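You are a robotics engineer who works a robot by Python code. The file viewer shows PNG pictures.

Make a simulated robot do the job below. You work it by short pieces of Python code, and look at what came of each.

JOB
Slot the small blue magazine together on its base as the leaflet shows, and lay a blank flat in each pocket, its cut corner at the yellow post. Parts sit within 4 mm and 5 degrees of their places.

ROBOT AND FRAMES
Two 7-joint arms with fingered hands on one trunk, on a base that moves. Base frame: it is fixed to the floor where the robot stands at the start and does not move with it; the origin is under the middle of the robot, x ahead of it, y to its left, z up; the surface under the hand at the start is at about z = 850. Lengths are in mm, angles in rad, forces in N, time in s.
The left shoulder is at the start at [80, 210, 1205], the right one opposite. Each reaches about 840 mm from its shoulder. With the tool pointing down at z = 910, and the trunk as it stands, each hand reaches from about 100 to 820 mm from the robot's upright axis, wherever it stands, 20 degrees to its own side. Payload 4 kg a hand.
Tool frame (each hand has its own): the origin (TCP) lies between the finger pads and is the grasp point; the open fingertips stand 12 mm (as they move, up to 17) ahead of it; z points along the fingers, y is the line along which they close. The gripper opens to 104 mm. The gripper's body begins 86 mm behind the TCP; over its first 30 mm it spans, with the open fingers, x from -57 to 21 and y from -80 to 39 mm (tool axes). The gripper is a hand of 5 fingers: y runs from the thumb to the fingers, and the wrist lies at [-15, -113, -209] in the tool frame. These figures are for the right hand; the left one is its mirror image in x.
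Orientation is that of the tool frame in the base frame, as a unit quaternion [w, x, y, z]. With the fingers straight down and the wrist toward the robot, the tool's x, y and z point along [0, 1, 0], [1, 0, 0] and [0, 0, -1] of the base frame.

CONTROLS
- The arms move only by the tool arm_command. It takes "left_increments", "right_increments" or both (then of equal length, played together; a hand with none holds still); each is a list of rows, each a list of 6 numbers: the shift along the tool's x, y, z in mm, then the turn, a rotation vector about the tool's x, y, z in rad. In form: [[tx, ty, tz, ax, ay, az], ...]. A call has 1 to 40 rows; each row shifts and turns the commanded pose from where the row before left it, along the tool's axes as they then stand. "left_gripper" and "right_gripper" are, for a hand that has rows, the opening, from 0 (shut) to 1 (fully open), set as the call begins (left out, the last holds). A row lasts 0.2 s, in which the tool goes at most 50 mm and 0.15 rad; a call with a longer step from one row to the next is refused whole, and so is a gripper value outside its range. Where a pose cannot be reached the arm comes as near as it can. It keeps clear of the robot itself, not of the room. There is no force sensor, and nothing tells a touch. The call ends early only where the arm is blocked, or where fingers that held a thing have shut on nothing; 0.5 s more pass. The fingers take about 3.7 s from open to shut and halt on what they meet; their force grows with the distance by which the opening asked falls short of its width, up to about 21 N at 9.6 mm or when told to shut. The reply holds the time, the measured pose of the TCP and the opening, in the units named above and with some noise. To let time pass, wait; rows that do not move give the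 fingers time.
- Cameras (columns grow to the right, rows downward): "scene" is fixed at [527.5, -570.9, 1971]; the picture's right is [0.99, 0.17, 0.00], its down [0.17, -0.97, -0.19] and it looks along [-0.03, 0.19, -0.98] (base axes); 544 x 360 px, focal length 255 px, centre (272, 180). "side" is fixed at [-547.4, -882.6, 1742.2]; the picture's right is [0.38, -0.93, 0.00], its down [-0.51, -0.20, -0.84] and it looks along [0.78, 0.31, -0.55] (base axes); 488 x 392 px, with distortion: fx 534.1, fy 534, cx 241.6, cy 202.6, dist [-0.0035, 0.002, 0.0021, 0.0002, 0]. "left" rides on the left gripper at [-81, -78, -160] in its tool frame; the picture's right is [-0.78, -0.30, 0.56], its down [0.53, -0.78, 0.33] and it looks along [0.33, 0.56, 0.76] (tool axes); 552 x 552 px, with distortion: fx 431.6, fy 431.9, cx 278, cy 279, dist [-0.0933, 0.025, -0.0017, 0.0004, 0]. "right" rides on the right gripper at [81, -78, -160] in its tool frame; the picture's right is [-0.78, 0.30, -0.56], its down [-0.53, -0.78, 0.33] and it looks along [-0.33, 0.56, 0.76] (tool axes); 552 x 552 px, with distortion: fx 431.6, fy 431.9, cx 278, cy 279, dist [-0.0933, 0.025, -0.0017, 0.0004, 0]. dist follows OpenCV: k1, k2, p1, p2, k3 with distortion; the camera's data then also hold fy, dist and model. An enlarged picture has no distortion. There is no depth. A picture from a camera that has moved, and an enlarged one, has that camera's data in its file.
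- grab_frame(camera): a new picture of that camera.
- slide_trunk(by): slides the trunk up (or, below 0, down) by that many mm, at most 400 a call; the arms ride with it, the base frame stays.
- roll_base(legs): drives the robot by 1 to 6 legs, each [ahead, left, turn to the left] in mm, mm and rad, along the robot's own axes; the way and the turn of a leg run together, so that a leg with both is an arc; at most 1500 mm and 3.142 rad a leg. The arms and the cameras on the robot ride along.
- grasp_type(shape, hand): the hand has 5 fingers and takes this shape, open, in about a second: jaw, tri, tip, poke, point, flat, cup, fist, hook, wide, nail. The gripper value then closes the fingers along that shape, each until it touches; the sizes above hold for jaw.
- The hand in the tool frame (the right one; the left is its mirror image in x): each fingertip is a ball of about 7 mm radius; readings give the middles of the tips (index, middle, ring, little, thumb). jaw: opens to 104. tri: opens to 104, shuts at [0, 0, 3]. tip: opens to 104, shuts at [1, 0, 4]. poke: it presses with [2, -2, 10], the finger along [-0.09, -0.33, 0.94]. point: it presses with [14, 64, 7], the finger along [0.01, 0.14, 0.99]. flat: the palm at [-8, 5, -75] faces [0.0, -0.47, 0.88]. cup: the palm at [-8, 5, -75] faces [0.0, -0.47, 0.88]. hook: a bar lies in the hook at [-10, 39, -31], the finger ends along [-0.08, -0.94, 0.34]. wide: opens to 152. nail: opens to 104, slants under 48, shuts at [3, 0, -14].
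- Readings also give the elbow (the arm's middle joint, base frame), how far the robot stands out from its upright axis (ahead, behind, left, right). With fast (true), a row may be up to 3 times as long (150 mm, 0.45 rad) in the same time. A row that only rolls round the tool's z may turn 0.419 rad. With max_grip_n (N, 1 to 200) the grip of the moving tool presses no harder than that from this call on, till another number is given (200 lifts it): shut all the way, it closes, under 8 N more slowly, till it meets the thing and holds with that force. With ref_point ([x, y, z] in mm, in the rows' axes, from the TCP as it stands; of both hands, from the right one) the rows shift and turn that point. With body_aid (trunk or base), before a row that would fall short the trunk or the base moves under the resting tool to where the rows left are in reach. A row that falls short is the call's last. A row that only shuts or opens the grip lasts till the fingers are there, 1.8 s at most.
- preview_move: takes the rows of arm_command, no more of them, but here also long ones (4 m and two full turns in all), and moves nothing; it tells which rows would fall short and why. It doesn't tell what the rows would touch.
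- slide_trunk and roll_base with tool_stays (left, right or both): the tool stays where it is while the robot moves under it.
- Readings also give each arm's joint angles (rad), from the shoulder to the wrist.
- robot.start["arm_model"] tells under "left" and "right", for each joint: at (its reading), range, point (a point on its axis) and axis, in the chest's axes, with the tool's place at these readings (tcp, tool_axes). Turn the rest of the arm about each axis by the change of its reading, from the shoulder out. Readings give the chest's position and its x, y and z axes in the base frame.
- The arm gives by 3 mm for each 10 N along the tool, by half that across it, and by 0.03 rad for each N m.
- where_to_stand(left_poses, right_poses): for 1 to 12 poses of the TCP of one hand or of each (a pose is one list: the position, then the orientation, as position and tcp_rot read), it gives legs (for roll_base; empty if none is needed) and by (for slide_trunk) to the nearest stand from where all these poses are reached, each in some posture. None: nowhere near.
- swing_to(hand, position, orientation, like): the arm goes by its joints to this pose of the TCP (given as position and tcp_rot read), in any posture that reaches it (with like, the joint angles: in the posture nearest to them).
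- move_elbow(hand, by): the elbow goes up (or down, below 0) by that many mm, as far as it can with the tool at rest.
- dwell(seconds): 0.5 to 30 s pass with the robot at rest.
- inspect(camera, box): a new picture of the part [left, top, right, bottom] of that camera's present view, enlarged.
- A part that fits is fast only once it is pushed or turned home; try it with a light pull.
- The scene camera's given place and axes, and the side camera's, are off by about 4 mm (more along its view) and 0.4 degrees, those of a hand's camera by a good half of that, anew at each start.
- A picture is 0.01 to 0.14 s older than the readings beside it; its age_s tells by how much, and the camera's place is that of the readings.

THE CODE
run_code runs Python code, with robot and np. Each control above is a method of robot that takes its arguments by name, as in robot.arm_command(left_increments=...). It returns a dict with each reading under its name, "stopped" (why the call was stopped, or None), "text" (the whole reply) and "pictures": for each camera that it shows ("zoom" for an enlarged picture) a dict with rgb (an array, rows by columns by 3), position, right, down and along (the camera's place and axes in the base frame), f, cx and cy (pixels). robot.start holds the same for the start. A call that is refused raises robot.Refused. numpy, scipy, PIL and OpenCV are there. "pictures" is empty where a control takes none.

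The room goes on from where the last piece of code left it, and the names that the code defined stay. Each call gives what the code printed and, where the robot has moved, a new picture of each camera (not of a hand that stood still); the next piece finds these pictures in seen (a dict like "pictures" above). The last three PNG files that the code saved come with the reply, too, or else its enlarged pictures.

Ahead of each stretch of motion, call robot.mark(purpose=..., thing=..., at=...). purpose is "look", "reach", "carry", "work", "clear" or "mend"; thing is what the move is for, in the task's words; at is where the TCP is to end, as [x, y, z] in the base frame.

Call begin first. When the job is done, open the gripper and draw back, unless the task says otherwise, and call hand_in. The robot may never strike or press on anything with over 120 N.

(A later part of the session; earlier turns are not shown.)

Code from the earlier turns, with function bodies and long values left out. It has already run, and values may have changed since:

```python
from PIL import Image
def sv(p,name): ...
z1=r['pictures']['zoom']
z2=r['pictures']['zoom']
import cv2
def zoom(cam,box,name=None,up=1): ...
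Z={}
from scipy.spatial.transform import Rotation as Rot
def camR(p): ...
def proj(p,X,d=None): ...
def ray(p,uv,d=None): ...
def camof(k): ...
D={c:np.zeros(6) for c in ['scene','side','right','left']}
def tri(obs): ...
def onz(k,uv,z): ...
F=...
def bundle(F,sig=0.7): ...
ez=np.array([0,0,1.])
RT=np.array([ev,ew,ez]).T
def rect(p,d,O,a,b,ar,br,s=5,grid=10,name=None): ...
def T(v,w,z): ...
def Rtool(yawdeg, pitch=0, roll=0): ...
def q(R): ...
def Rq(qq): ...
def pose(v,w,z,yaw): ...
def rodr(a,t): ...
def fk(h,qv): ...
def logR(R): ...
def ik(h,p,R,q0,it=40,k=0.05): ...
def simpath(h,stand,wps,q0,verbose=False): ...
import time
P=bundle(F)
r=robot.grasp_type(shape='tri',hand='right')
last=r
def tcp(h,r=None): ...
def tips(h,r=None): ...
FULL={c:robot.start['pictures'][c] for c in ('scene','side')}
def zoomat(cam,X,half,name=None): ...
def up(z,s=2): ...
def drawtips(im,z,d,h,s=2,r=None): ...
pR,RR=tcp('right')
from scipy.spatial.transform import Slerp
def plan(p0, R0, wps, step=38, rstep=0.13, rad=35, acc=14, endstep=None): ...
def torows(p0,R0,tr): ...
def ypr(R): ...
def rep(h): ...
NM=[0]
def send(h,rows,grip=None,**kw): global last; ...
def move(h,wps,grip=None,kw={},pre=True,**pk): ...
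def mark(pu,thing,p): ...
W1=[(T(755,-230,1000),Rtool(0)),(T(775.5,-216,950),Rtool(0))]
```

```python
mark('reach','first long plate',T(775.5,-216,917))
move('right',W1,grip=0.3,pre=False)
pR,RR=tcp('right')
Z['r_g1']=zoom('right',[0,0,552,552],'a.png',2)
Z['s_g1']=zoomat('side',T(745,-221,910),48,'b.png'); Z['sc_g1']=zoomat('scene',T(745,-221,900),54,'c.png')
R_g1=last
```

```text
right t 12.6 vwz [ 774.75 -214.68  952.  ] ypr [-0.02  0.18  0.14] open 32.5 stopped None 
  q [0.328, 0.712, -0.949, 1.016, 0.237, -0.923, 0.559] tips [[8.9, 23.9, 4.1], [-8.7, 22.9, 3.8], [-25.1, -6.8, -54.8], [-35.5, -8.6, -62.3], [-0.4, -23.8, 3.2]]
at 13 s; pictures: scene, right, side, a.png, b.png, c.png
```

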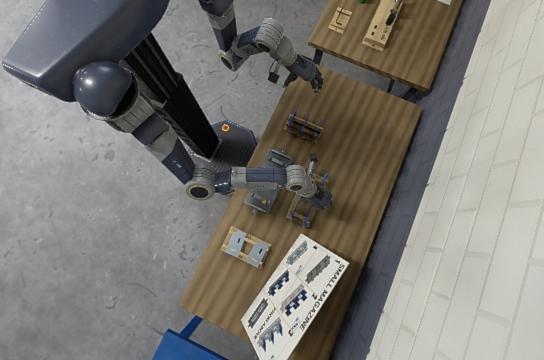

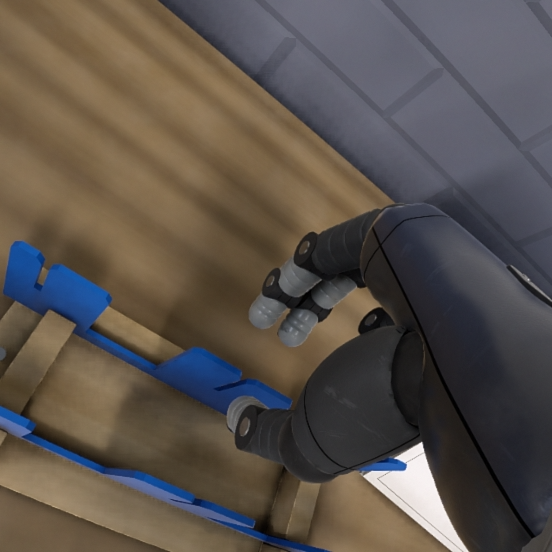

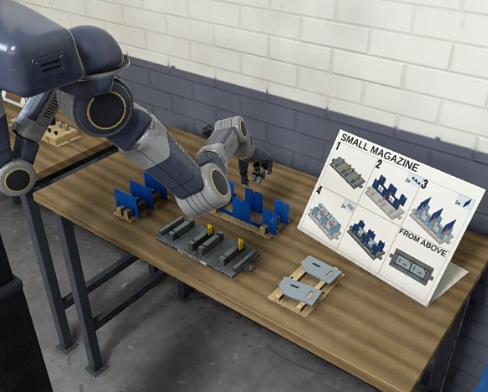

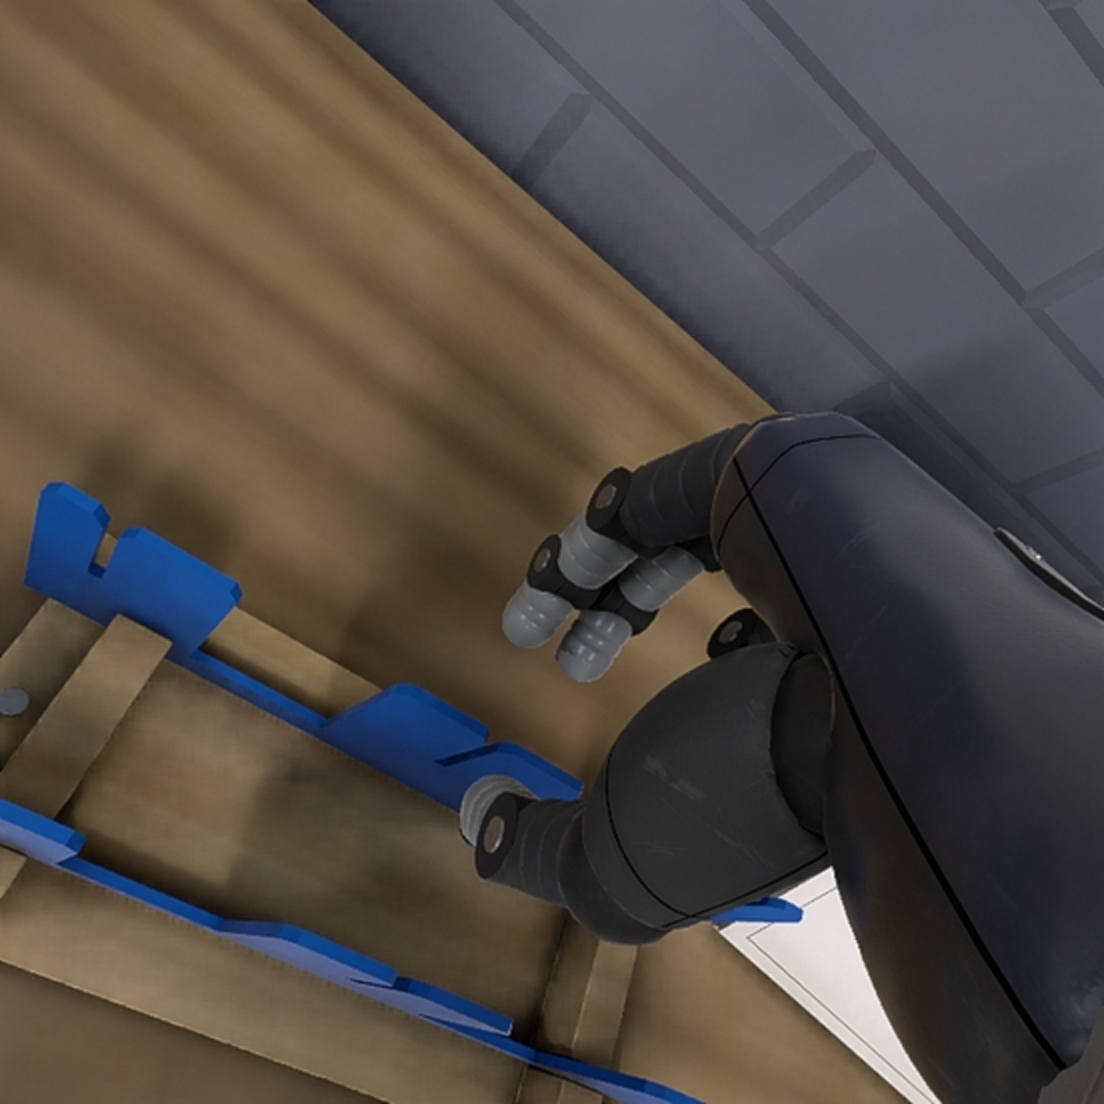

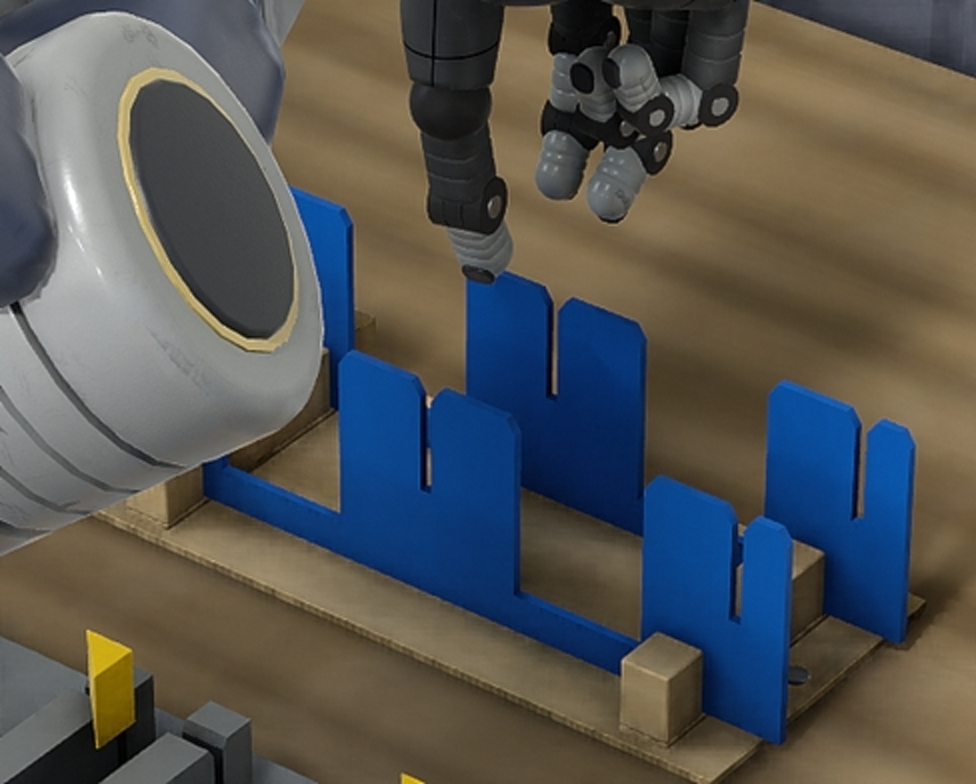

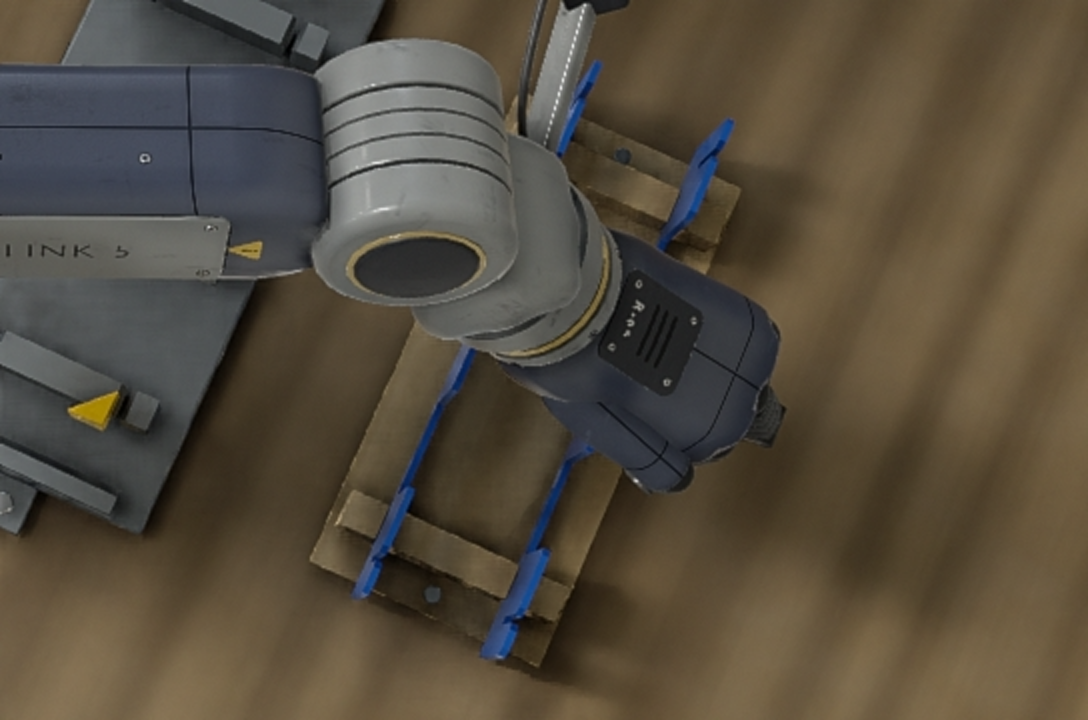

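```python
Z['s_base2']=zoomat('side',T(560,-221,875),55); Z['s_base3']=zoomat('side',T(560,-160,875),41)
Z['l_cross2']=zoom('left',[345,245,552,452])
Z['r_g1b']=zoom('right',[0,225,300,525])
DM=dict(t=3.,H=70.,LL=121.5,pitch=106.,sw=3.7,ch=3.,cv=5.,w0=31.,sill=12.,sd=35.,CW=47.,g=31.,hb=24.,bw=7.,b0=17.,gw=1.9,bc=2.,bcv=3.,bo=45.,PL=135.,PW=57.,PT=8.,e0=122.,e1=132.,eh=14.,ec=2.,ecv=3.,ys=16.,yh=21.,yv=29.,yw=3.,kl=50.,kw=28.,kc=22.,kt=3.5)
def prism(poly,ax,lo,hi,use=True):
    poly=np.array(poly,float); n=len(poly); V=np.vstack([np.insert(poly,ax,lo,1),np.insert(poly,ax,hi,1)])
    return V,n,use
def shape(kind,d):
    g=type('o',(),d); s=g.sw/2
    if kind=='long':
        def slot(c): return [(c+s+g.ch,g.H),(c+s,g.H-g.cv),(c+s,g.H-g.sd),(c-s,g.H-g.sd),(c-s,g.H-g.cv),(c-s-g.ch,g.H)]
        def win(a,b): return [(a+g.ch,g.H),(a,g.H-g.cv),(a,g.sill),(b,g.sill),(b,g.H-g.cv),(b-g.ch,g.H)]
        p=[(-g.LL,0),(g.LL,0),(g.LL,g.H-g.cv),(g.LL-g.ch,g.H)]+slot(g.pitch)+win(g.pitch-g.w0,g.w0)+slot(0)+win(-g.w0,g.w0-g.pitch)+slot(-g.pitch)+[(g.ch-g.LL,g.H),(-g.LL,g.H-g.cv)]
        return [prism(p,0,-g.t/2,g.t/2)]
    if kind=='cross':
        def slot(c): return [(c-s-g.ch,0),(c-s,g.cv),(c-s,g.sd),(c+s,g.sd),(c+s,g.cv),(c+s+g.ch,0)]
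        p=[(g.CW,g.H),(-g.CW,g.H),(-g.CW,g.cv),(g.ch-g.CW,0)]+slot(-g.g)+slot(g.g)+[(g.CW-g.ch,0),(g.CW,g.cv)]
        return [prism(p,0,-g.t/2,g.t/2)]
    if kind=='blank':
        return [prism([(g.kw,g.kl),(g.kc-g.kw,g.kl),(-g.kw,g.kl-g.kc),(-g.kw,-g.kl),(g.kw,-g.kl)],2,-g.kt/2,g.kt/2)]
    if kind=='base':  # origin: centre, at the bar tops
        o=[]; a=g.g-g.gw; b=g.g+g.gw
        for c in (g.b0,-g.b0,g.pitch-g.b0,g.b0-g.pitch):
            o.append(prism([(-a,-g.hb),(a,-g.hb),(a,-g.bcv),(a-g.bc,0),(g.bc-a,0),(-a,-g.bcv)],1,c-g.bw,c+g.bw))
            for k in (1,-1): o.append(prism([(k*b,-g.hb),(k*g.bo,-g.hb),(k*g.bo,0),(k*(b+g.bc),0),(k*b,-g.bcv)],1,c-g.bw,c+g.bw))
        for k in (1,-1): o.append(prism([(k*g.e0,-g.hb),(k*g.e1,-g.hb),(k*g.e1,g.eh-g.hb),(k*(g.e0+g.ec),g.eh-g.hb),(k*g.e0,g.eh-g.hb-g.ecv)],0,-g.bo,g.bo))
        for c in (0,-g.pitch): o.append(prism([(g.yv,c+g.yw),(g.yv,c+g.yw+g.ys),(g.yv-g.ys,c+g.yw)],2,0,g.yh))
        o.append(prism([(-g.PW,-g.PL),(g.PW,-g.PL),(g.PW,g.PL),(-g.PW,g.PL)],2,-g.hb-g.PT,-g.hb,False))
        return o
def verts(kind,d): return np.vstack([p[0] for p in shape(kind,d)])
TOP={}
for kind in ('long','cross','blank','base'):
    E=[];Fc=[];o=0
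    for V,n,use in shape(kind,DM):
        for i in range(n):
            j=(i+1)%n
            if use: E+=[(o+i,o+j),(o+n+i,o+n+j),(o+i,o+n+i)]
            Fc.append([o+i,o+j,o+n+j,o+n+i])
        Fc+=[list(range(o,o+n)),list(range(o+n,o+2*n))]; o+=2*n
    TOP[kind]=(np.array(E),Fc)
def kindof(n): return {'L':'long','C':'cross','K':'blank','B':'base'}[n[0]]
def objR(x): return RT@Rot.from_rotvec(np.radians([x[4],x[5],0])).as_matrix()@Rot.from_euler('z',x[3],degrees=True).as_matrix()
def world(n,x,V): return V@objR(x).T+RT@x[:3]
OB={k:np.array(v,float) for k,v in dict(B=[561,-220.7,886.8,0,0,0],L1=[715.5,-220.5,858.7,0,0,0],L2=[775.5,-220.5,858.7,0,0,0],C1=[540.6,68,858.5,0,0,0],C2=[600.6,68,858.5,0,0,0],C3=[660,67.8,858.8,0,0,0],K1=[547.1,-520.4,870.7,5.7,0,0],K2=[645.8,-519.9,870.8,-4.3,0,0]).items()}
PN={}   # per-stop reading noise of a hand camera
IM={}   # image -> (objects, stop key)
def dcam(k,D_=None,PN_=None):
    D_=D_ or D; PN_=PN_ or PN; s=IM[k][1] if k in IM else None
    return D_[camof(k)]+(PN_[s] if s else 0)
def addim(k,objs,stop=None):
    IM[k]=(objs,stop)
    if stop and stop not in PN: PN[stop]=np.zeros(6)
def inpoly(p,poly):
    x,y=p[:,0:1],p[:,1:2]; a=poly; b=np.roll(poly,-1,0)
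    c=((a[:,1]>y)!=(b[:,1]>y))&(x<(b[:,0]-a[:,0])*(y-a[:,1])/(b[:,1]-a[:,1]+1e-12)+a[:,0])
    return c.sum(1)%2==1
def visible(X,c,objs):
    vis=np.ones(len(X),bool); dv=c-X; dv/=np.linalg.norm(dv,axis=1)[:,None]
    for n in objs:
        V=world(n,OB[n],verts(kindof(n),DM))
        for f in TOP[kindof(n)][1]:
            Q=V[f]; nn=np.cross(Q-Q[0],np.roll(Q,-1,0)-Q[0]).sum(0); nn/=np.linalg.norm(nn)+1e-12
            t=((Q[0]-X)@nn)/(dv@nn+1e-12); m=vis&(t>0.15)&(t<400)
            if not m.any(): continue
            ax=[i for i in range(3) if i!=np.argmax(abs(nn))]
            h=inpoly((X[m]+dv[m]*t[m,None])[:,ax],Q[:,ax]); vis[np.where(m)[0][h]]=False
    return vis
def samples(k,sp=3.):
    z=Z[k]; d=dcam(k); H,W=z['rgb'].shape[:2]; objs=IM[k][0]; out=[]
    for oi,n in enumerate(objs):
        V=world(n,OB[n],verts(kindof(n),DM)); uv=proj(z,V,d); dep=(V-z['position'])@z['along']
        for ei,(i,j) in enumerate(TOP[kindof(n)][0]):
            if min(dep[i],dep[j])<20: continue
            L=np.linalg.norm(uv[i]-uv[j]); m=int(min(L/sp,400))+1; tt=(uv[j]-uv[i])/(L+1e-9)
            for f in (np.arange(m)+.5)/m: out.append((oi,i,j,f,-tt[1],tt[0],min(f,1-f)*L,*(V[i]*(1-f)+V[j]*f)))
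    S=np.array(out); uv=proj(z,S[:,7:10],d); m=(uv[:,0]>6)&(uv[:,0]<W-6)&(uv[:,1]>6)&(uv[:,1]<H-6); S=S[m]; uv=uv[m]
    m=visible(S[:,7:10],np.array(z['position'],float),objs); return S[m],uv[m]
from scipy.ndimage import map_coordinates,gaussian_filter1d
from scipy.spatial import cKDTree
def match(k,win=3.,thr=5.):
    S,uv=samples(k); im=np.asarray(Z[k]['rgb']).astype(float)
    if len(S)==0: return S,uv
    S2,uv2=samples(k,1.); tr=cKDTree(uv2); keep=S[:,6]>2
    for a,l in enumerate(tr.query_ball_point(uv,2.8)):
        l=np.array(l,int)
        if len(l) and (np.abs((uv2[l]-uv[a])@S[a,4:6])>0.6).any(): keep[a]=False
    S=S[keep]; uv=uv[keep]; n=S[:,4:6]; t=n[:,::-1]*[1,-1]
    if len(S)==0: return S,uv
    o=np.arange(-win-2.5,win+2.51,.25)
    pts=uv[:,None,None,:]+o[None,:,None,None]*n[:,None,None,:]+np.array([-1.5,-.5,.5,1.5])[None,None,:,None]*t[:,None,None,:]-0.5
    pr=np.stack([map_coordinates(im[...,c],[pts[...,1],pts[...,0]],order=1,mode='nearest').mean(2) for c in range(3)],-1)
    g=np.linalg.norm(gaussian_filter1d(pr,2.2,axis=1,order=1),axis=2)*4
    pk=(g>=np.roll(g,1,1))&(g>np.roll(g,-1,1))&(np.abs(o)<=win)&(g>thr)
    blue=(pr[...,2]>pr[...,0]*1.35+8); bl=np.roll(blue,7,1)|np.roll(blue,-7,1)
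    isb=np.array([IM[k][0][int(i)][0] in 'LC' for i in S[:,0]]); pk&=bl|~isb[:,None]
    sc=np.where(pk,np.sqrt(g)*np.exp(-(o/win)**2),0); b=sc.argmax(1); ok=sc.max(1)>0
    r=np.arange(len(S)); b=np.clip(b,1,len(o)-2); den=g[r,b-1]-2*g[r,b]+g[r,b+1]; off=o[b]+.25*.5*(g[r,b-1]-g[r,b+1])/(den-1e-9)
    return S[ok],(uv+off[:,None]*n)[ok]
SIGD={c:(1 if c in('scene','side') else .55)*np.array([2.5,2.5,4.5,.0045,.0045,.0045]) for c in D}
DM0=dict(DM); LEVEL={'B':0.01,'K1':.03,'K2':.03}; EXTRA=[]
def fit(keys,objs=(),cams=(),stops=(),dims=(),wins=(4,2.5,1.5),sig=1.2,verbose=True,prior=None):
    for win in wins:
        M={k:match(k,win) for k in keys}
        blocks=[('o',n,6) for n in objs]+[('c',c,6) for c in cams]+[('s',s,6) for s in stops]+[('d',n,1) for n in dims]
        src={'o':OB,'c':D,'s':PN,'d':DM}; O0={n:OB[n].copy() for n in objs}
        x=np.concatenate([np.atleast_1d(src[a][n]) for a,n,_ in blocks]).astype(float)
        eps=np.concatenate([[1e-3]*m if a in 'od' else [1e-3]*3+[1e-6]*3 for a,n,m in blocks])
        def put(x):
            i=0
            for a,n,m in blocks: src[a][n]=x[i:i+m].copy() if m>1 else float(x[i]); i+=m
        def rimg(k,VV):
            S,tg=M[k]; X=np.zeros((len(S),3))
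            if len(S)==0: return np.zeros(0)
            for oi,n in enumerate(IM[k][0]):
                m=S[:,0]==oi
                if m.any():
                    if n not in VV: VV[n]=world(n,OB[n],verts(kindof(n),DM))
                    V=VV[n]; f=S[m,3:4]; X[m]=V[S[m,1].astype(int)]*(1-f)+V[S[m,2].astype(int)]*f
            return ((proj(Z[k],X,dcam(k))-tg)*S[:,4:6]).sum(1)
        def rpri():
            r=[D[c]/SIGD[c] for c in cams]+[PN[s]/np.array([.35,.35,.35,.0012,.0012,.0012]) for s in stops]+[[(DM[n]-DM0[n])/1.5] for n in dims]
            for n in objs:
                r.append((OB[n]-O0[n])/5)
                if n in LEVEL: r.append(OB[n][4:]/LEVEL[n])
            if cams: r+= [f() for f in EXTRA]
            if prior: r.append(prior())
            return np.concatenate(r)
        for it in range(3):
            put(x); VV={}; r0={k:rimg(k,VV) for k in keys}; p0=rpri(); rr=np.concatenate([r0[k] for k in keys]); off=np.r_[0,np.cumsum([len(r0[k]) for k in keys])]
            if it==0:
                J=np.zeros((len(rr),len(x))); Jp=np.zeros((len(p0),len(x))); i=0
                for a,n,m in blocks:
                    for _ in range(m):
                        y=x.copy(); y[i]+=eps[i]; put(y); V2={} if a in 'od' else VV
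                        for ki,k in enumerate(keys):
                            if a=='d' or (a=='o' and n in IM[k][0]) or (a=='c' and camof(k)==n) or (a=='s' and IM[k][1]==n): J[off[ki]:off[ki+1],i]=(rimg(k,V2)-r0[k])/eps[i]
                        Jp[:,i]=(rpri()-p0)/eps[i]; i+=1
            w=1/(1+(rr/(win*.3))**2)/sig**2
            A=J.T@(J*w[:,None])+Jp.T@Jp; x=x-np.linalg.solve(A,J.T@(w*rr)+Jp.T@p0)
        put(x)
    sd=np.sqrt(np.diag(np.linalg.inv(A)))
    if verbose:
        VV={}; print({k:(len(M[k][0]),round(float(np.median(np.abs(rimg(k,VV)))),2)) for k in keys if len(M[k][0])}); i=0
        for a,n,m in blocks:
            if a=='o': print(n,OB[n],'+-',sd[i:i+6])
            elif a in 'cs': print(n,src[a][n][:3],np.degrees(src[a][n][3:]))
            i+=m
        if dims: print({n:round(DM[n],2) for n in dims})
def overlay(k,name=None,s=2,gam=.8):
    im=(255*(up(Z[k],s)/255.)**gam).astype(np.uint8); S,uv=samples(k,2.)
    for (u,v),oi in zip(uv,S[:,0]):
        im[int(v*s),int(u*s)]=(255,255,0) if IM[k][0][int(oi)][0]=='B' else (255,40,40)
    if name: Image.fromarray(im).save(name)
    return im
for k in ('sc_base','s_base','s_base2','s_base3'): addim(k,['B'])
for k in ('sc_long','s_long','s_g1'): addim(k,['L1','L2'])
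for k in ('sc_cross','s_cross'): addim(k,['C1','C2','C3'])
for k in ('sc_blank','s_blank'): addim(k,['K1','K2'])
addim('r_base',['B'],'r0'); addim('r_long',['L1','L2'],'r0'); addim('r_blank',['K1','K2'],'r0'); addim('l_cross',['C1','C2','C3'],'l0'); addim('l_cross2',['C1','C2','C3'],'l2')
addim('r_blank2',['K1','K2'],'r1'); addim('r_long2',['L1','L2'],'r1'); addim('r_g1',['L1','L2'],'r2'); addim('r_g1b',['L1','L2'],'r2')
for n in ('L1','L2','C1','C2','C3'): LEVEL[n]=np.array([.03,1.])
t0=time.time()
fit(list(IM),list(OB),list(D),list(PN),list(DM),wins=(6,4,3,2,1.5)); print(time.time()-t0)
overlay('r_base','a.png'); overlay('r_g1b','b.png'); overlay('s_base3','c.png');
```

```text
{'sc_base': (465, 0.1), 's_base': (865, 0.07), 's_base2': (905, 0.1), 's_base3': (1004, 0.08), 'sc_long': (273, 0.11), 's_long': (898, 0.08), 's_g1': (743, 0.09), 'sc_cross': (272, 0.12), 's_cross': (764, 0.06), 'sc_blank': (370, 0.12), 's_blank': (582, 0.04), 'r_base': (914, 0.06), 'r_long': (1117, 0.08), 'r_blank': (464, 0.04), 'l_cross': (805, 0.1), 'l_cross2': (767, 0.1), 'r_blank2': (595, 0.05), 'r_long2': (928, 0.07), 'r_g1': (487, 0.08), 'r_g1b': (946, 0.09)}
B [ 560.48 -221.29  885.01   -0.09    0.     -0.  ] +- [0.88 0.79 1.04 0.05 0.01 0.01]
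L1 [ 715.85 -221.45  855.71   -0.08   -0.     -0.08] +- [0.91 0.81 1.05 0.06 0.02 0.07]
L2 [ 775.9  -221.54  855.7    -0.07   -0.     -0.1 ] +- [0.93 0.83 1.06 0.06 0.02 0.08]
C1 [540.94  68.92 855.77  -0.06  -0.     0.03] +- [0.95 0.88 1.06 0.07 0.03 0.09]
C2 [600.98  68.82 855.81  -0.06  -0.     0.  ] +- [0.95 0.88 1.06 0.07 0.03 0.09]
C3 [660.96  68.68 855.9   -0.05  -0.    -0.06] +- [0.97 0.9  1.06 0.08 0.03 0.1 ]
K1 [ 546.38 -521.92  868.96    5.63    0.      0.  ] +- [0.88 0.8  1.04 0.07 0.03 0.03]
K2 [ 645.2  -521.58  868.98   -4.06   -0.     -0.  ] +- [0.9  0.8  1.05 0.08 0.03 0.03]
scene [ 1.   -0.47  3.5 ] [-0.02  0.17  0.48]
side [-0.15 -0.25 -3.48] [ 0.13 -0.06  0.19]
right [ 1.05 -1.71  1.51] [-0.09  0.2  -0.09]
left [0.43 1.17 0.42] [-0.01 -0.11  0.06]
r0 [-0.   -0.2  -0.31] [-0.04 -0.    0.1 ]
l0 [ 0.07 -0.06 -0.35] [-0.03  0.04  0.01]
l2 [-0.04  0.14  0.36] [ 0.03 -0.07  0.01]
r1 [ 0.13 -0.17  0.31] [ 0.04  0.07 -0.15]
r2 [-0.06  0.26  0.03] [-0.03 -0.02  0.03]
{'t': 3.08, 'H': 70.18, 'LL': 122.1, 'pitch': 106.07, 'sw': 3.76, 'ch': 2.99, 'cv': 4.61, 'w0': 31.02, 'sill': 11.95, 'sd': 35.58, 'CW': 46.97, 'g': 31.01, 'hb': 24.1, 'bw': 7.07, 'b0': 17.01, 'gw': 1.81, 'bc': 2.04, 'bcv': 2.98, 'bo': 44.97, 'PL': 135.0, 'PW': 57.0, 'PT': 8.0, 'e0': 122.72, 'e1': 134.2, 'eh': 14.03, 'ec': 3.3, 'ecv': 4.39, 'ys': 15.91, 'yh': 20.95, 'yv': 28.33, 'yw': 2.47, 'kl': 50.09, 'kw': 28.08, 'kc': 22.03, 'kt': 4.1}
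14.359712362289429
at 13 s; pictures: a.png, b.png, c.png
```

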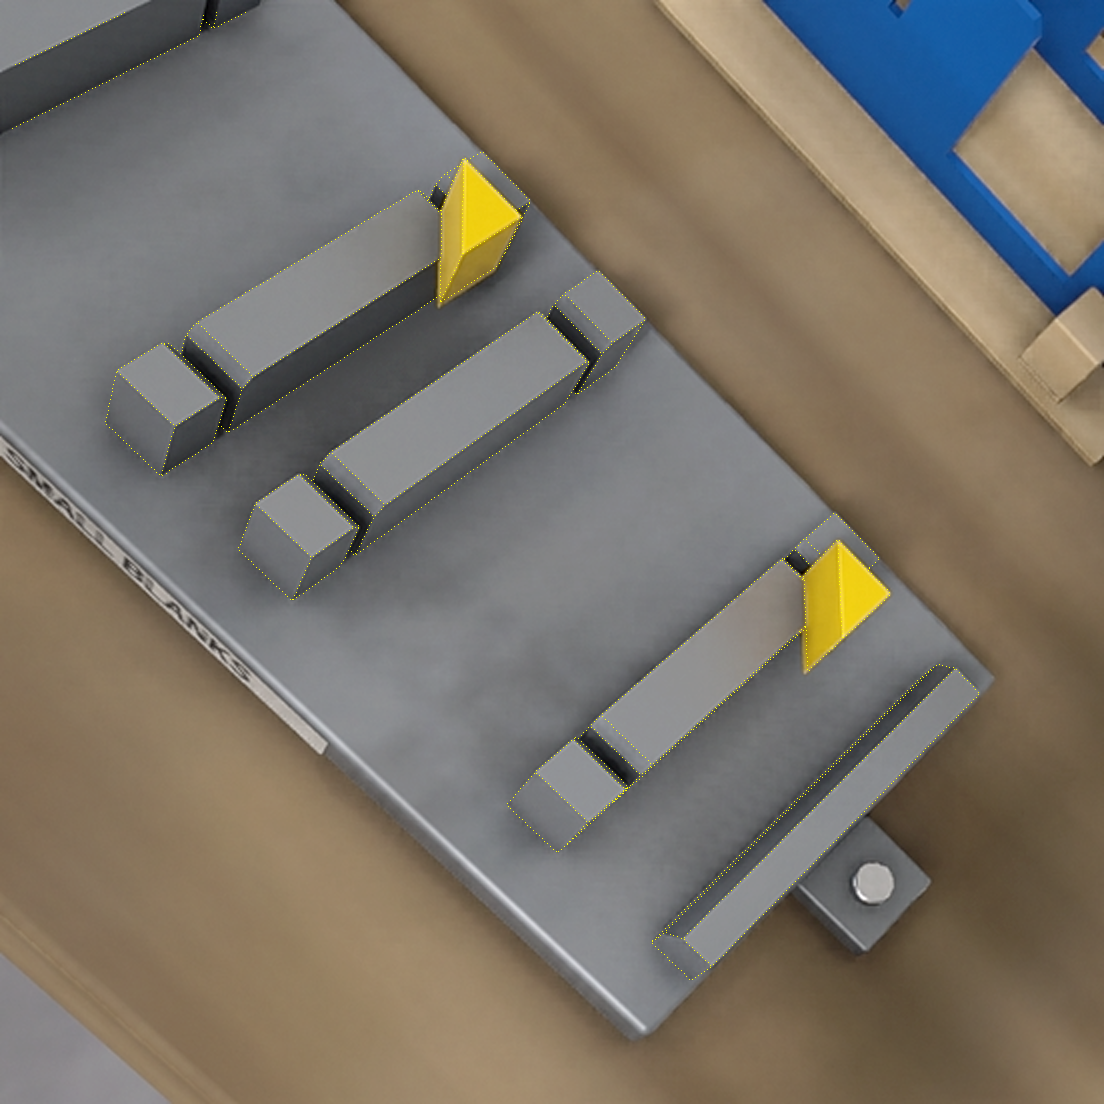

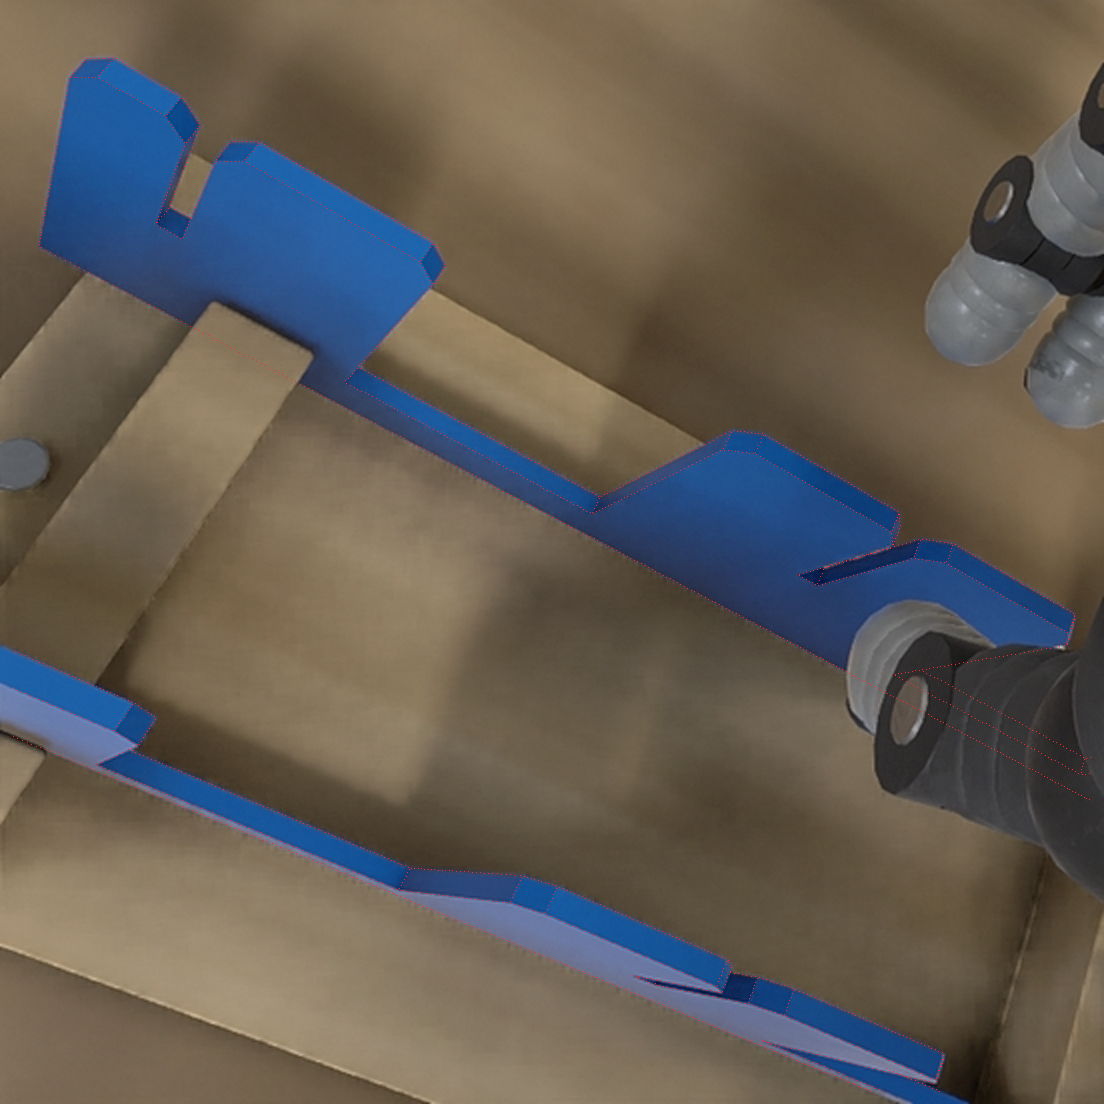

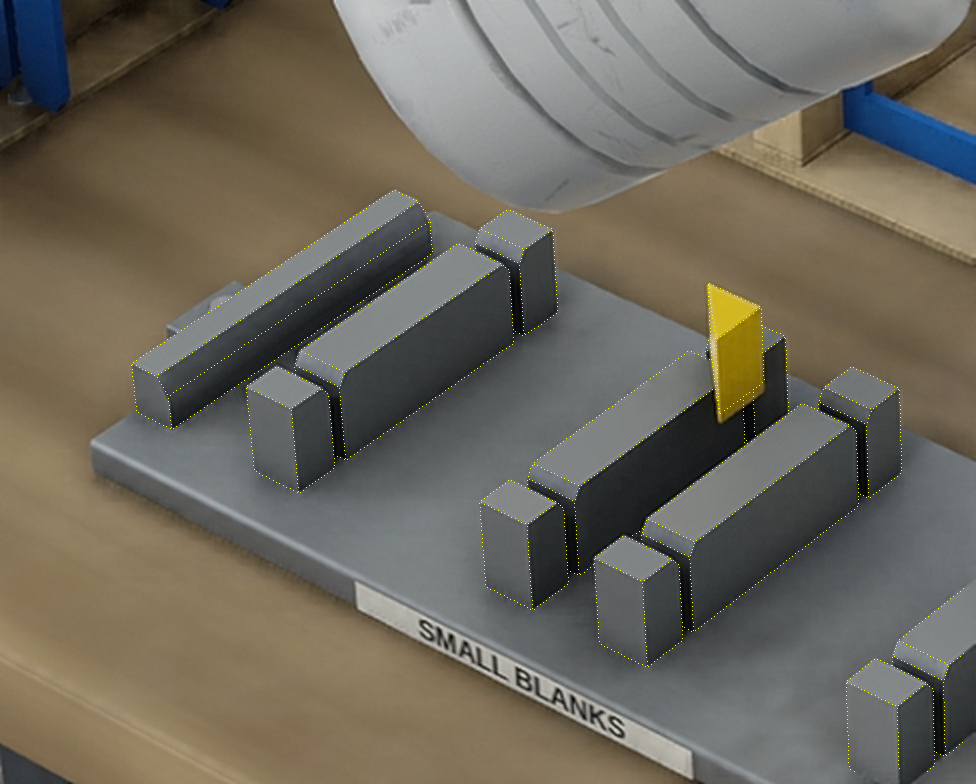

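```python
def look(h,X,objs,tag,side=48,scene=50,box=None,other=None):
    ks=[]; c=h[0]
    Z[f'{c}_{tag}']=zoom(h,[0,0,552,552]); addim(f'{c}_{tag}',objs,c+tag); ks.append(f'{c}_{tag}')
    Z[f'{c}_{tag}b']=zoom(h,box or ([0,192,360,552] if h=='right' else [192,192,552,552])); addim(f'{c}_{tag}b',objs,c+tag); ks.append(f'{c}_{tag}b')
    if side: Z['s_'+tag]=zoomat('side',X,side); addim('s_'+tag,objs); ks.append('s_'+tag)
    if scene: Z['sc_'+tag]=zoomat('scene',X,scene); addim('sc_'+tag,objs); ks.append('sc_'+tag)
    RD[tag]=last
    return ks
RD={}
mark('reach','first long plate',T(775.9,-217,914))
move('right',[(T(775.9,-217,914),Rtool(-0.07))],pre=False)
send('right',[[0]*6,[0]*6],grip=0)
OB['L2a']=OB['L2'].copy()
ks=look('right',T(745,-221,900),['L1','L2a'],'g2')
fit(ks,['L2a'],stops=['rg2'],wins=(6,3,1.5))
overlay(ks[1],'a.png'); overlay(ks[2],'b.png');
```

```text
right t 13.6 vwz [ 774.86 -216.61  913.4 ] ypr [-0.02 -0.43 -0.19] open 32.5 stopped None 
  q [0.293, 0.689, -0.944, 0.894, 0.206, -0.796, 0.574] tips [[8.9, 23.9, 4.1], [-8.7, 22.9, 3.8], [-25.1, -6.8, -54.8], [-35.5, -8.6, -62.3], [-0.4, -23.8, 3.2]]
right t 16.2 vwz [ 774.72 -215.72  912.6 ] ypr [-0.02 -0.43 -0.19] open 0.1 stopped None 
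  q [0.293, 0.688, -0.944, 0.899, 0.202, -0.796, 0.578] tips [[5.5, 4.6, 4.1], [-9.9, 3.7, 2.8], [-24.9, -5.9, -64.6], [-35.2, -7.0, -68.7], [-1.2, -7.4, 1.4]]
{'r_g2': (497, 0.17), 'r_g2b': (820, 0.14), 's_g2': (675, 0.13), 'sc_g2': (172, 0.2)}
L2a [ 775.03 -221.12  856.23    0.01    0.2     1.2 ] +- [0.07 0.1  0.15 0.04 0.08 0.06]
rg2 [0.32 0.24 0.72] [ 0.04 -0.01 -0.03]
at 16 s; pictures: scene, right, side, a.png, b.png
```

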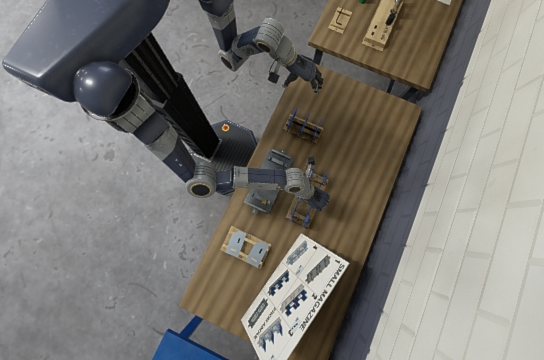

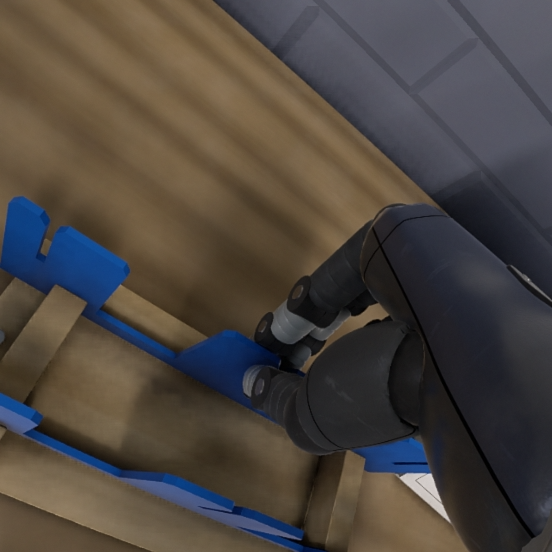

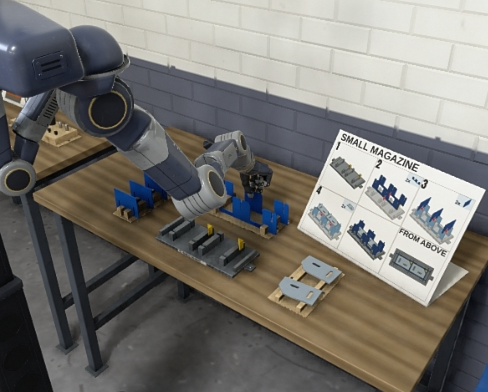

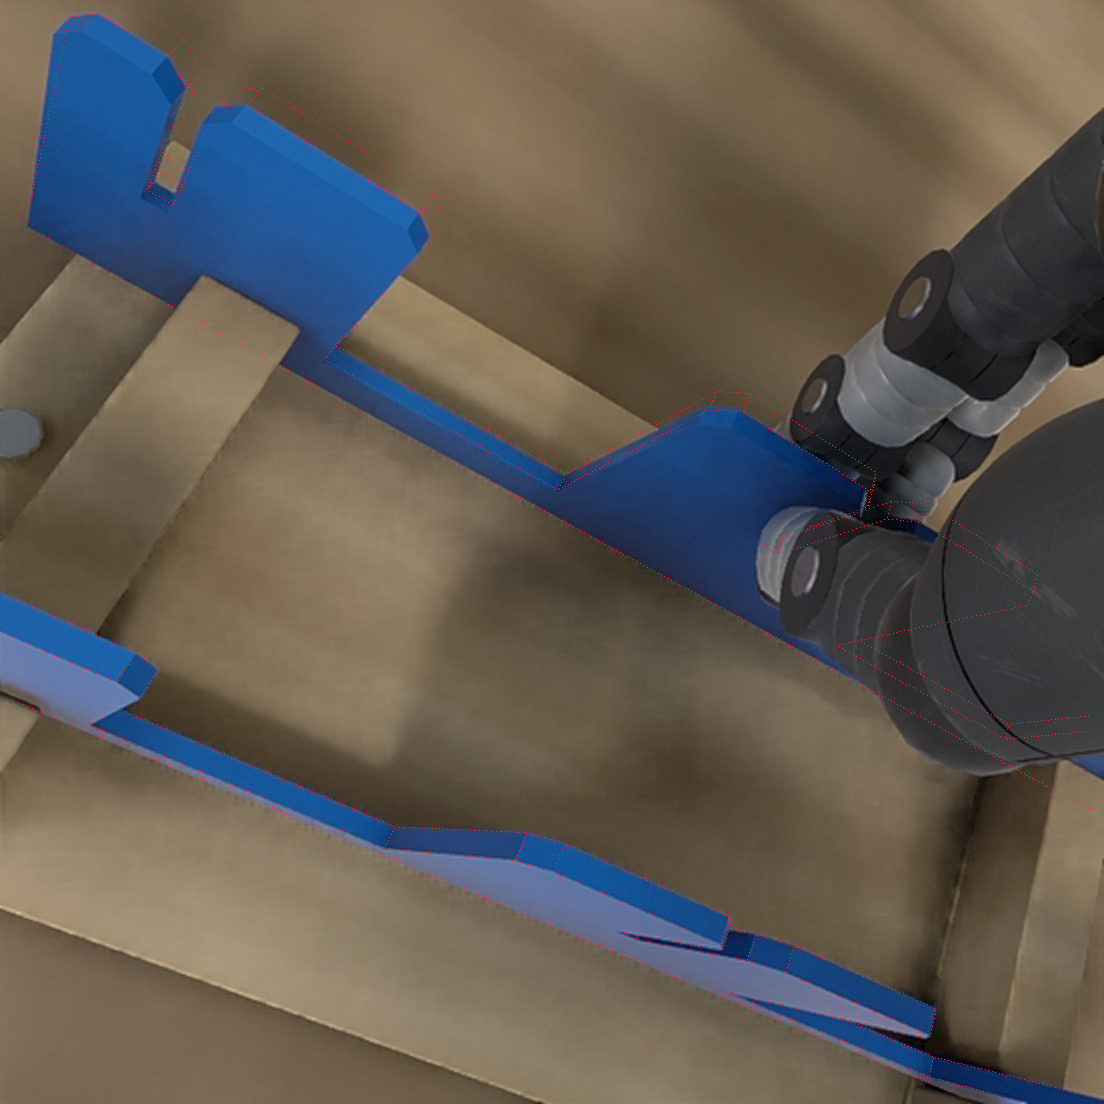

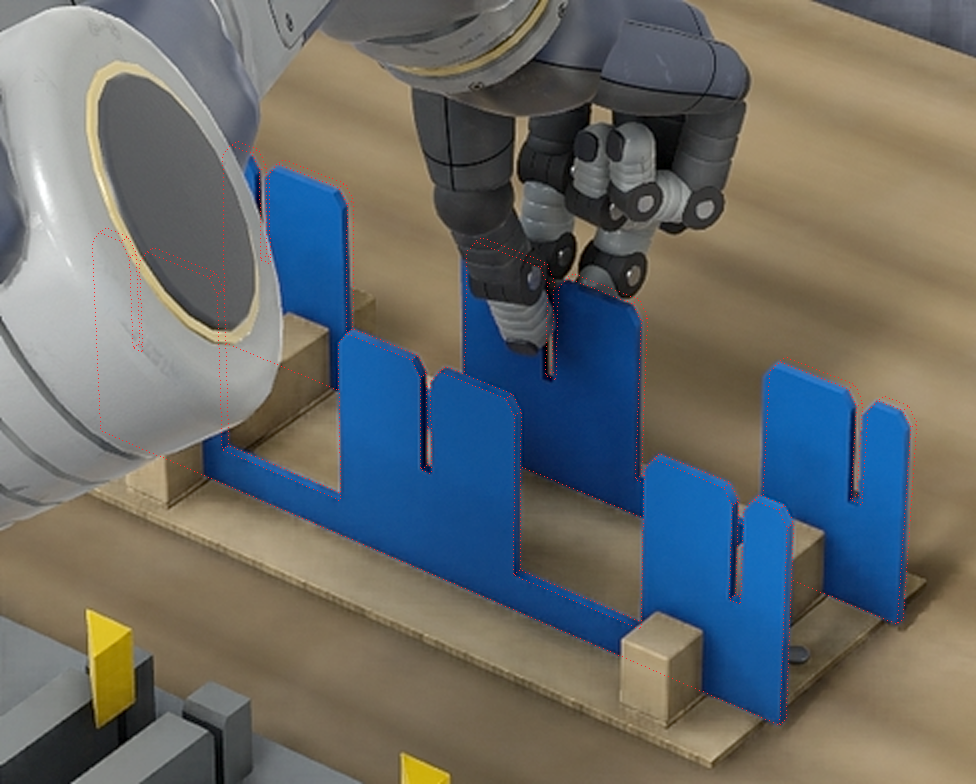

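```python
def score(keys,n):
    t=0
    for k in keys:
        S,tg=match(k,1.5)
        if len(S)==0: continue
        m=S[:,0]==IM[k][0].index(n); r=((proj(Z[k],S[m,7:10],dcam(k))-tg[m])*S[m,4:6]).sum(1) if m.any() else np.zeros(0); t+=np.exp(-(r/.35)**2).sum()
    return t
def bluefit(keys,n,sd=(3,3,2,2,2,4)):
    # coarse: blue inside the outline, not blue just outside it
    from scipy.optimize import minimize
    kind=kindof(n); V0=verts(kind,DM); data=[]
    def sil(k,V,faces):
        uv=np.round((proj(Z[k],V,dcam(k))-.5)*16).astype(np.int32); m=np.zeros(Z[k]['rgb'].shape[:2],np.uint8)
        for f in faces: cv2.fillPoly(m,[uv[f]],255,cv2.LINE_8,4)
        return m>0
    for k in keys:
        im=np.asarray(Z[k]['rgb']).astype(float); b=np.where(im[...,2]>im[...,0]*1.5+12,1.,-.6)
        for o in IM[k][0]:
            if o!=n and o[0] in 'LC': b[sil(k,world(o,OB[o],verts(kindof(o),DM)),TOP[kindof(o)][1])]=0
        data.append((k,b))
    x0=OB[n].copy(); sd=np.array(sd,float)
    def X(u):
        x=x0+u*sd; x[:3]-=RT.T@(objR(x)-objR(x0))@[0,0,45]; return x
    f=lambda u:-sum(b[sil(k,world(n,X(u),V0),TOP[kind][1])].sum() for k,b in data)+20*u@u
    u=np.zeros(6)
    for s in (1,.5,.3): u=minimize(f,u,method='Nelder-Mead',options=dict(initial_simplex=np.vstack([u,u+s*np.eye(6)]),maxfev=300,xatol=.02,fatol=3)).x
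    OB[n]=X(u)
def locate(keys,n,stops,tries=3):
    if n[0] in 'LC': bluefit(keys,n)
    x0=OB[n].copy(); res=[]; rng=np.random.default_rng(0)
    for i in range(tries):
        OB[n]=x0+(rng.normal(size=6)*[1,.7,.7,.4,.3,1] if i else 0)
        for s in stops: PN[s]=np.zeros(6)
        fit(keys,[n],stops=stops,wins=(5,3,1.5),verbose=False); res.append((score(keys,n),OB[n].copy(),{s:PN[s].copy() for s in stops}))
    res.sort(key=lambda r:-r[0]); print('scores',[round(r[0]) for r in res]); OB[n]=res[0][1]; PN.update(res[0][2])
    fit(keys,[n],stops=stops,wins=(1.5,))
def inhand(h,n):
    p,R=tcp(h); return R.T@(RT@OB[n][:3]-p),R.T@objR(OB[n])
def fromhand(h,g):
    p,R=tcp(h); M=RT.T@R@g[1]; zz=M[:,2]; ax=np.cross(ez,zz); rv=ax/(np.linalg.norm(ax)+1e-12)*np.arccos(np.clip(zz[2],-1,1))
    Y=Rot.from_rotvec(rv).as_matrix().T@M
    return np.r_[RT.T@(p+R@g[0]),np.degrees(np.arctan2(Y[1,0],Y[0,0])),np.degrees(rv[:2])]
def tcpfor(g,x):
    x=np.array(x,float); R=objR(x)@g[1].T; return RT@x[:3]-R@g[0],R
t0=time.time(); locate(ks,'L2a',['rg2']); print(time.time()-t0)
G=inhand('right','L2a'); print(G[0])
p,R=tcp('right'); B=OB['B']
tg=T(B[0]-31+1,B[1]+5,912.6+41)
mark('carry','first long plate',T(B[0]-31+1,B[1]+5,918))
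move('right',[(p+[0,0,100],R),(T(560,-216,1005),Rtool(-.08)),(tg,Rtool(-.08))],acc=10,rad=22)
OB['L2b']=fromhand('right',G)
ks=look('right',T(545,-221,905),['B','L2b'],'p1',side=55)
locate(ks,'L2b',['rp1'])
overlay(ks[0],'a.png'); overlay(ks[2],'b.png'); overlay(ks[3],'c.png');
```

```text
scores [1087, 1087, 218]
{'r_g2': (580, 0.1), 'r_g2b': (983, 0.08), 's_g2': (723, 0.09), 'sc_g2': (192, 0.12)}
L2a [ 775.35 -221.1   855.75   -0.08   -0.03   -1.28] +- [0.05 0.08 0.09 0.03 0.06 0.04]
rg2 [0.39 0.24 0.59] [ 0.05 -0.01 -0.02]
7.981960296630859
[-5.19  0.2  56.87]
14 rows; preview: every row is in reach
right fingertips at the last pose, as now bent (base frame): [[460.0, -347.0, 949.0], [456.0, -361.0, 951.0], [443.0, -373.0, 1018.0], [439.0, -383.0, 1023.0], [447.0, -349.0, 952.0]]
right t 20.0 vwz [ 530.1  -217.22  955.5 ] ypr [-0.02  0.34  0.12] open 0.1 stopped None 
  q [0.86, -0.422, -0.824, 1.906, -0.237, -0.969, -0.113] tips [[10.4, 2.3, 3.2], [-9.6, 5.8, 2.5], [-24.7, -4.5, -66.1], [-36.8, -4.7, -71.0], [-2.5, -8.4, 2.8]]
scores [933, 931, 928]
{'r_p1': (704, 0.09), 'r_p1b': (1212, 0.09), 's_p1': (978, 0.1), 'sc_p1': (481, 0.14)}
L2b [ 523.31 -221.64  897.68   11.97    1.17    7.1 ] +- [0.05 0.07 0.08 0.04 0.06 0.05]
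rp1 [-0.94  0.5   0.18] [-0.03 -0.12 -0.04]
at 20 s; pictures: scene, right, side, a.png, b.png, c.png
```

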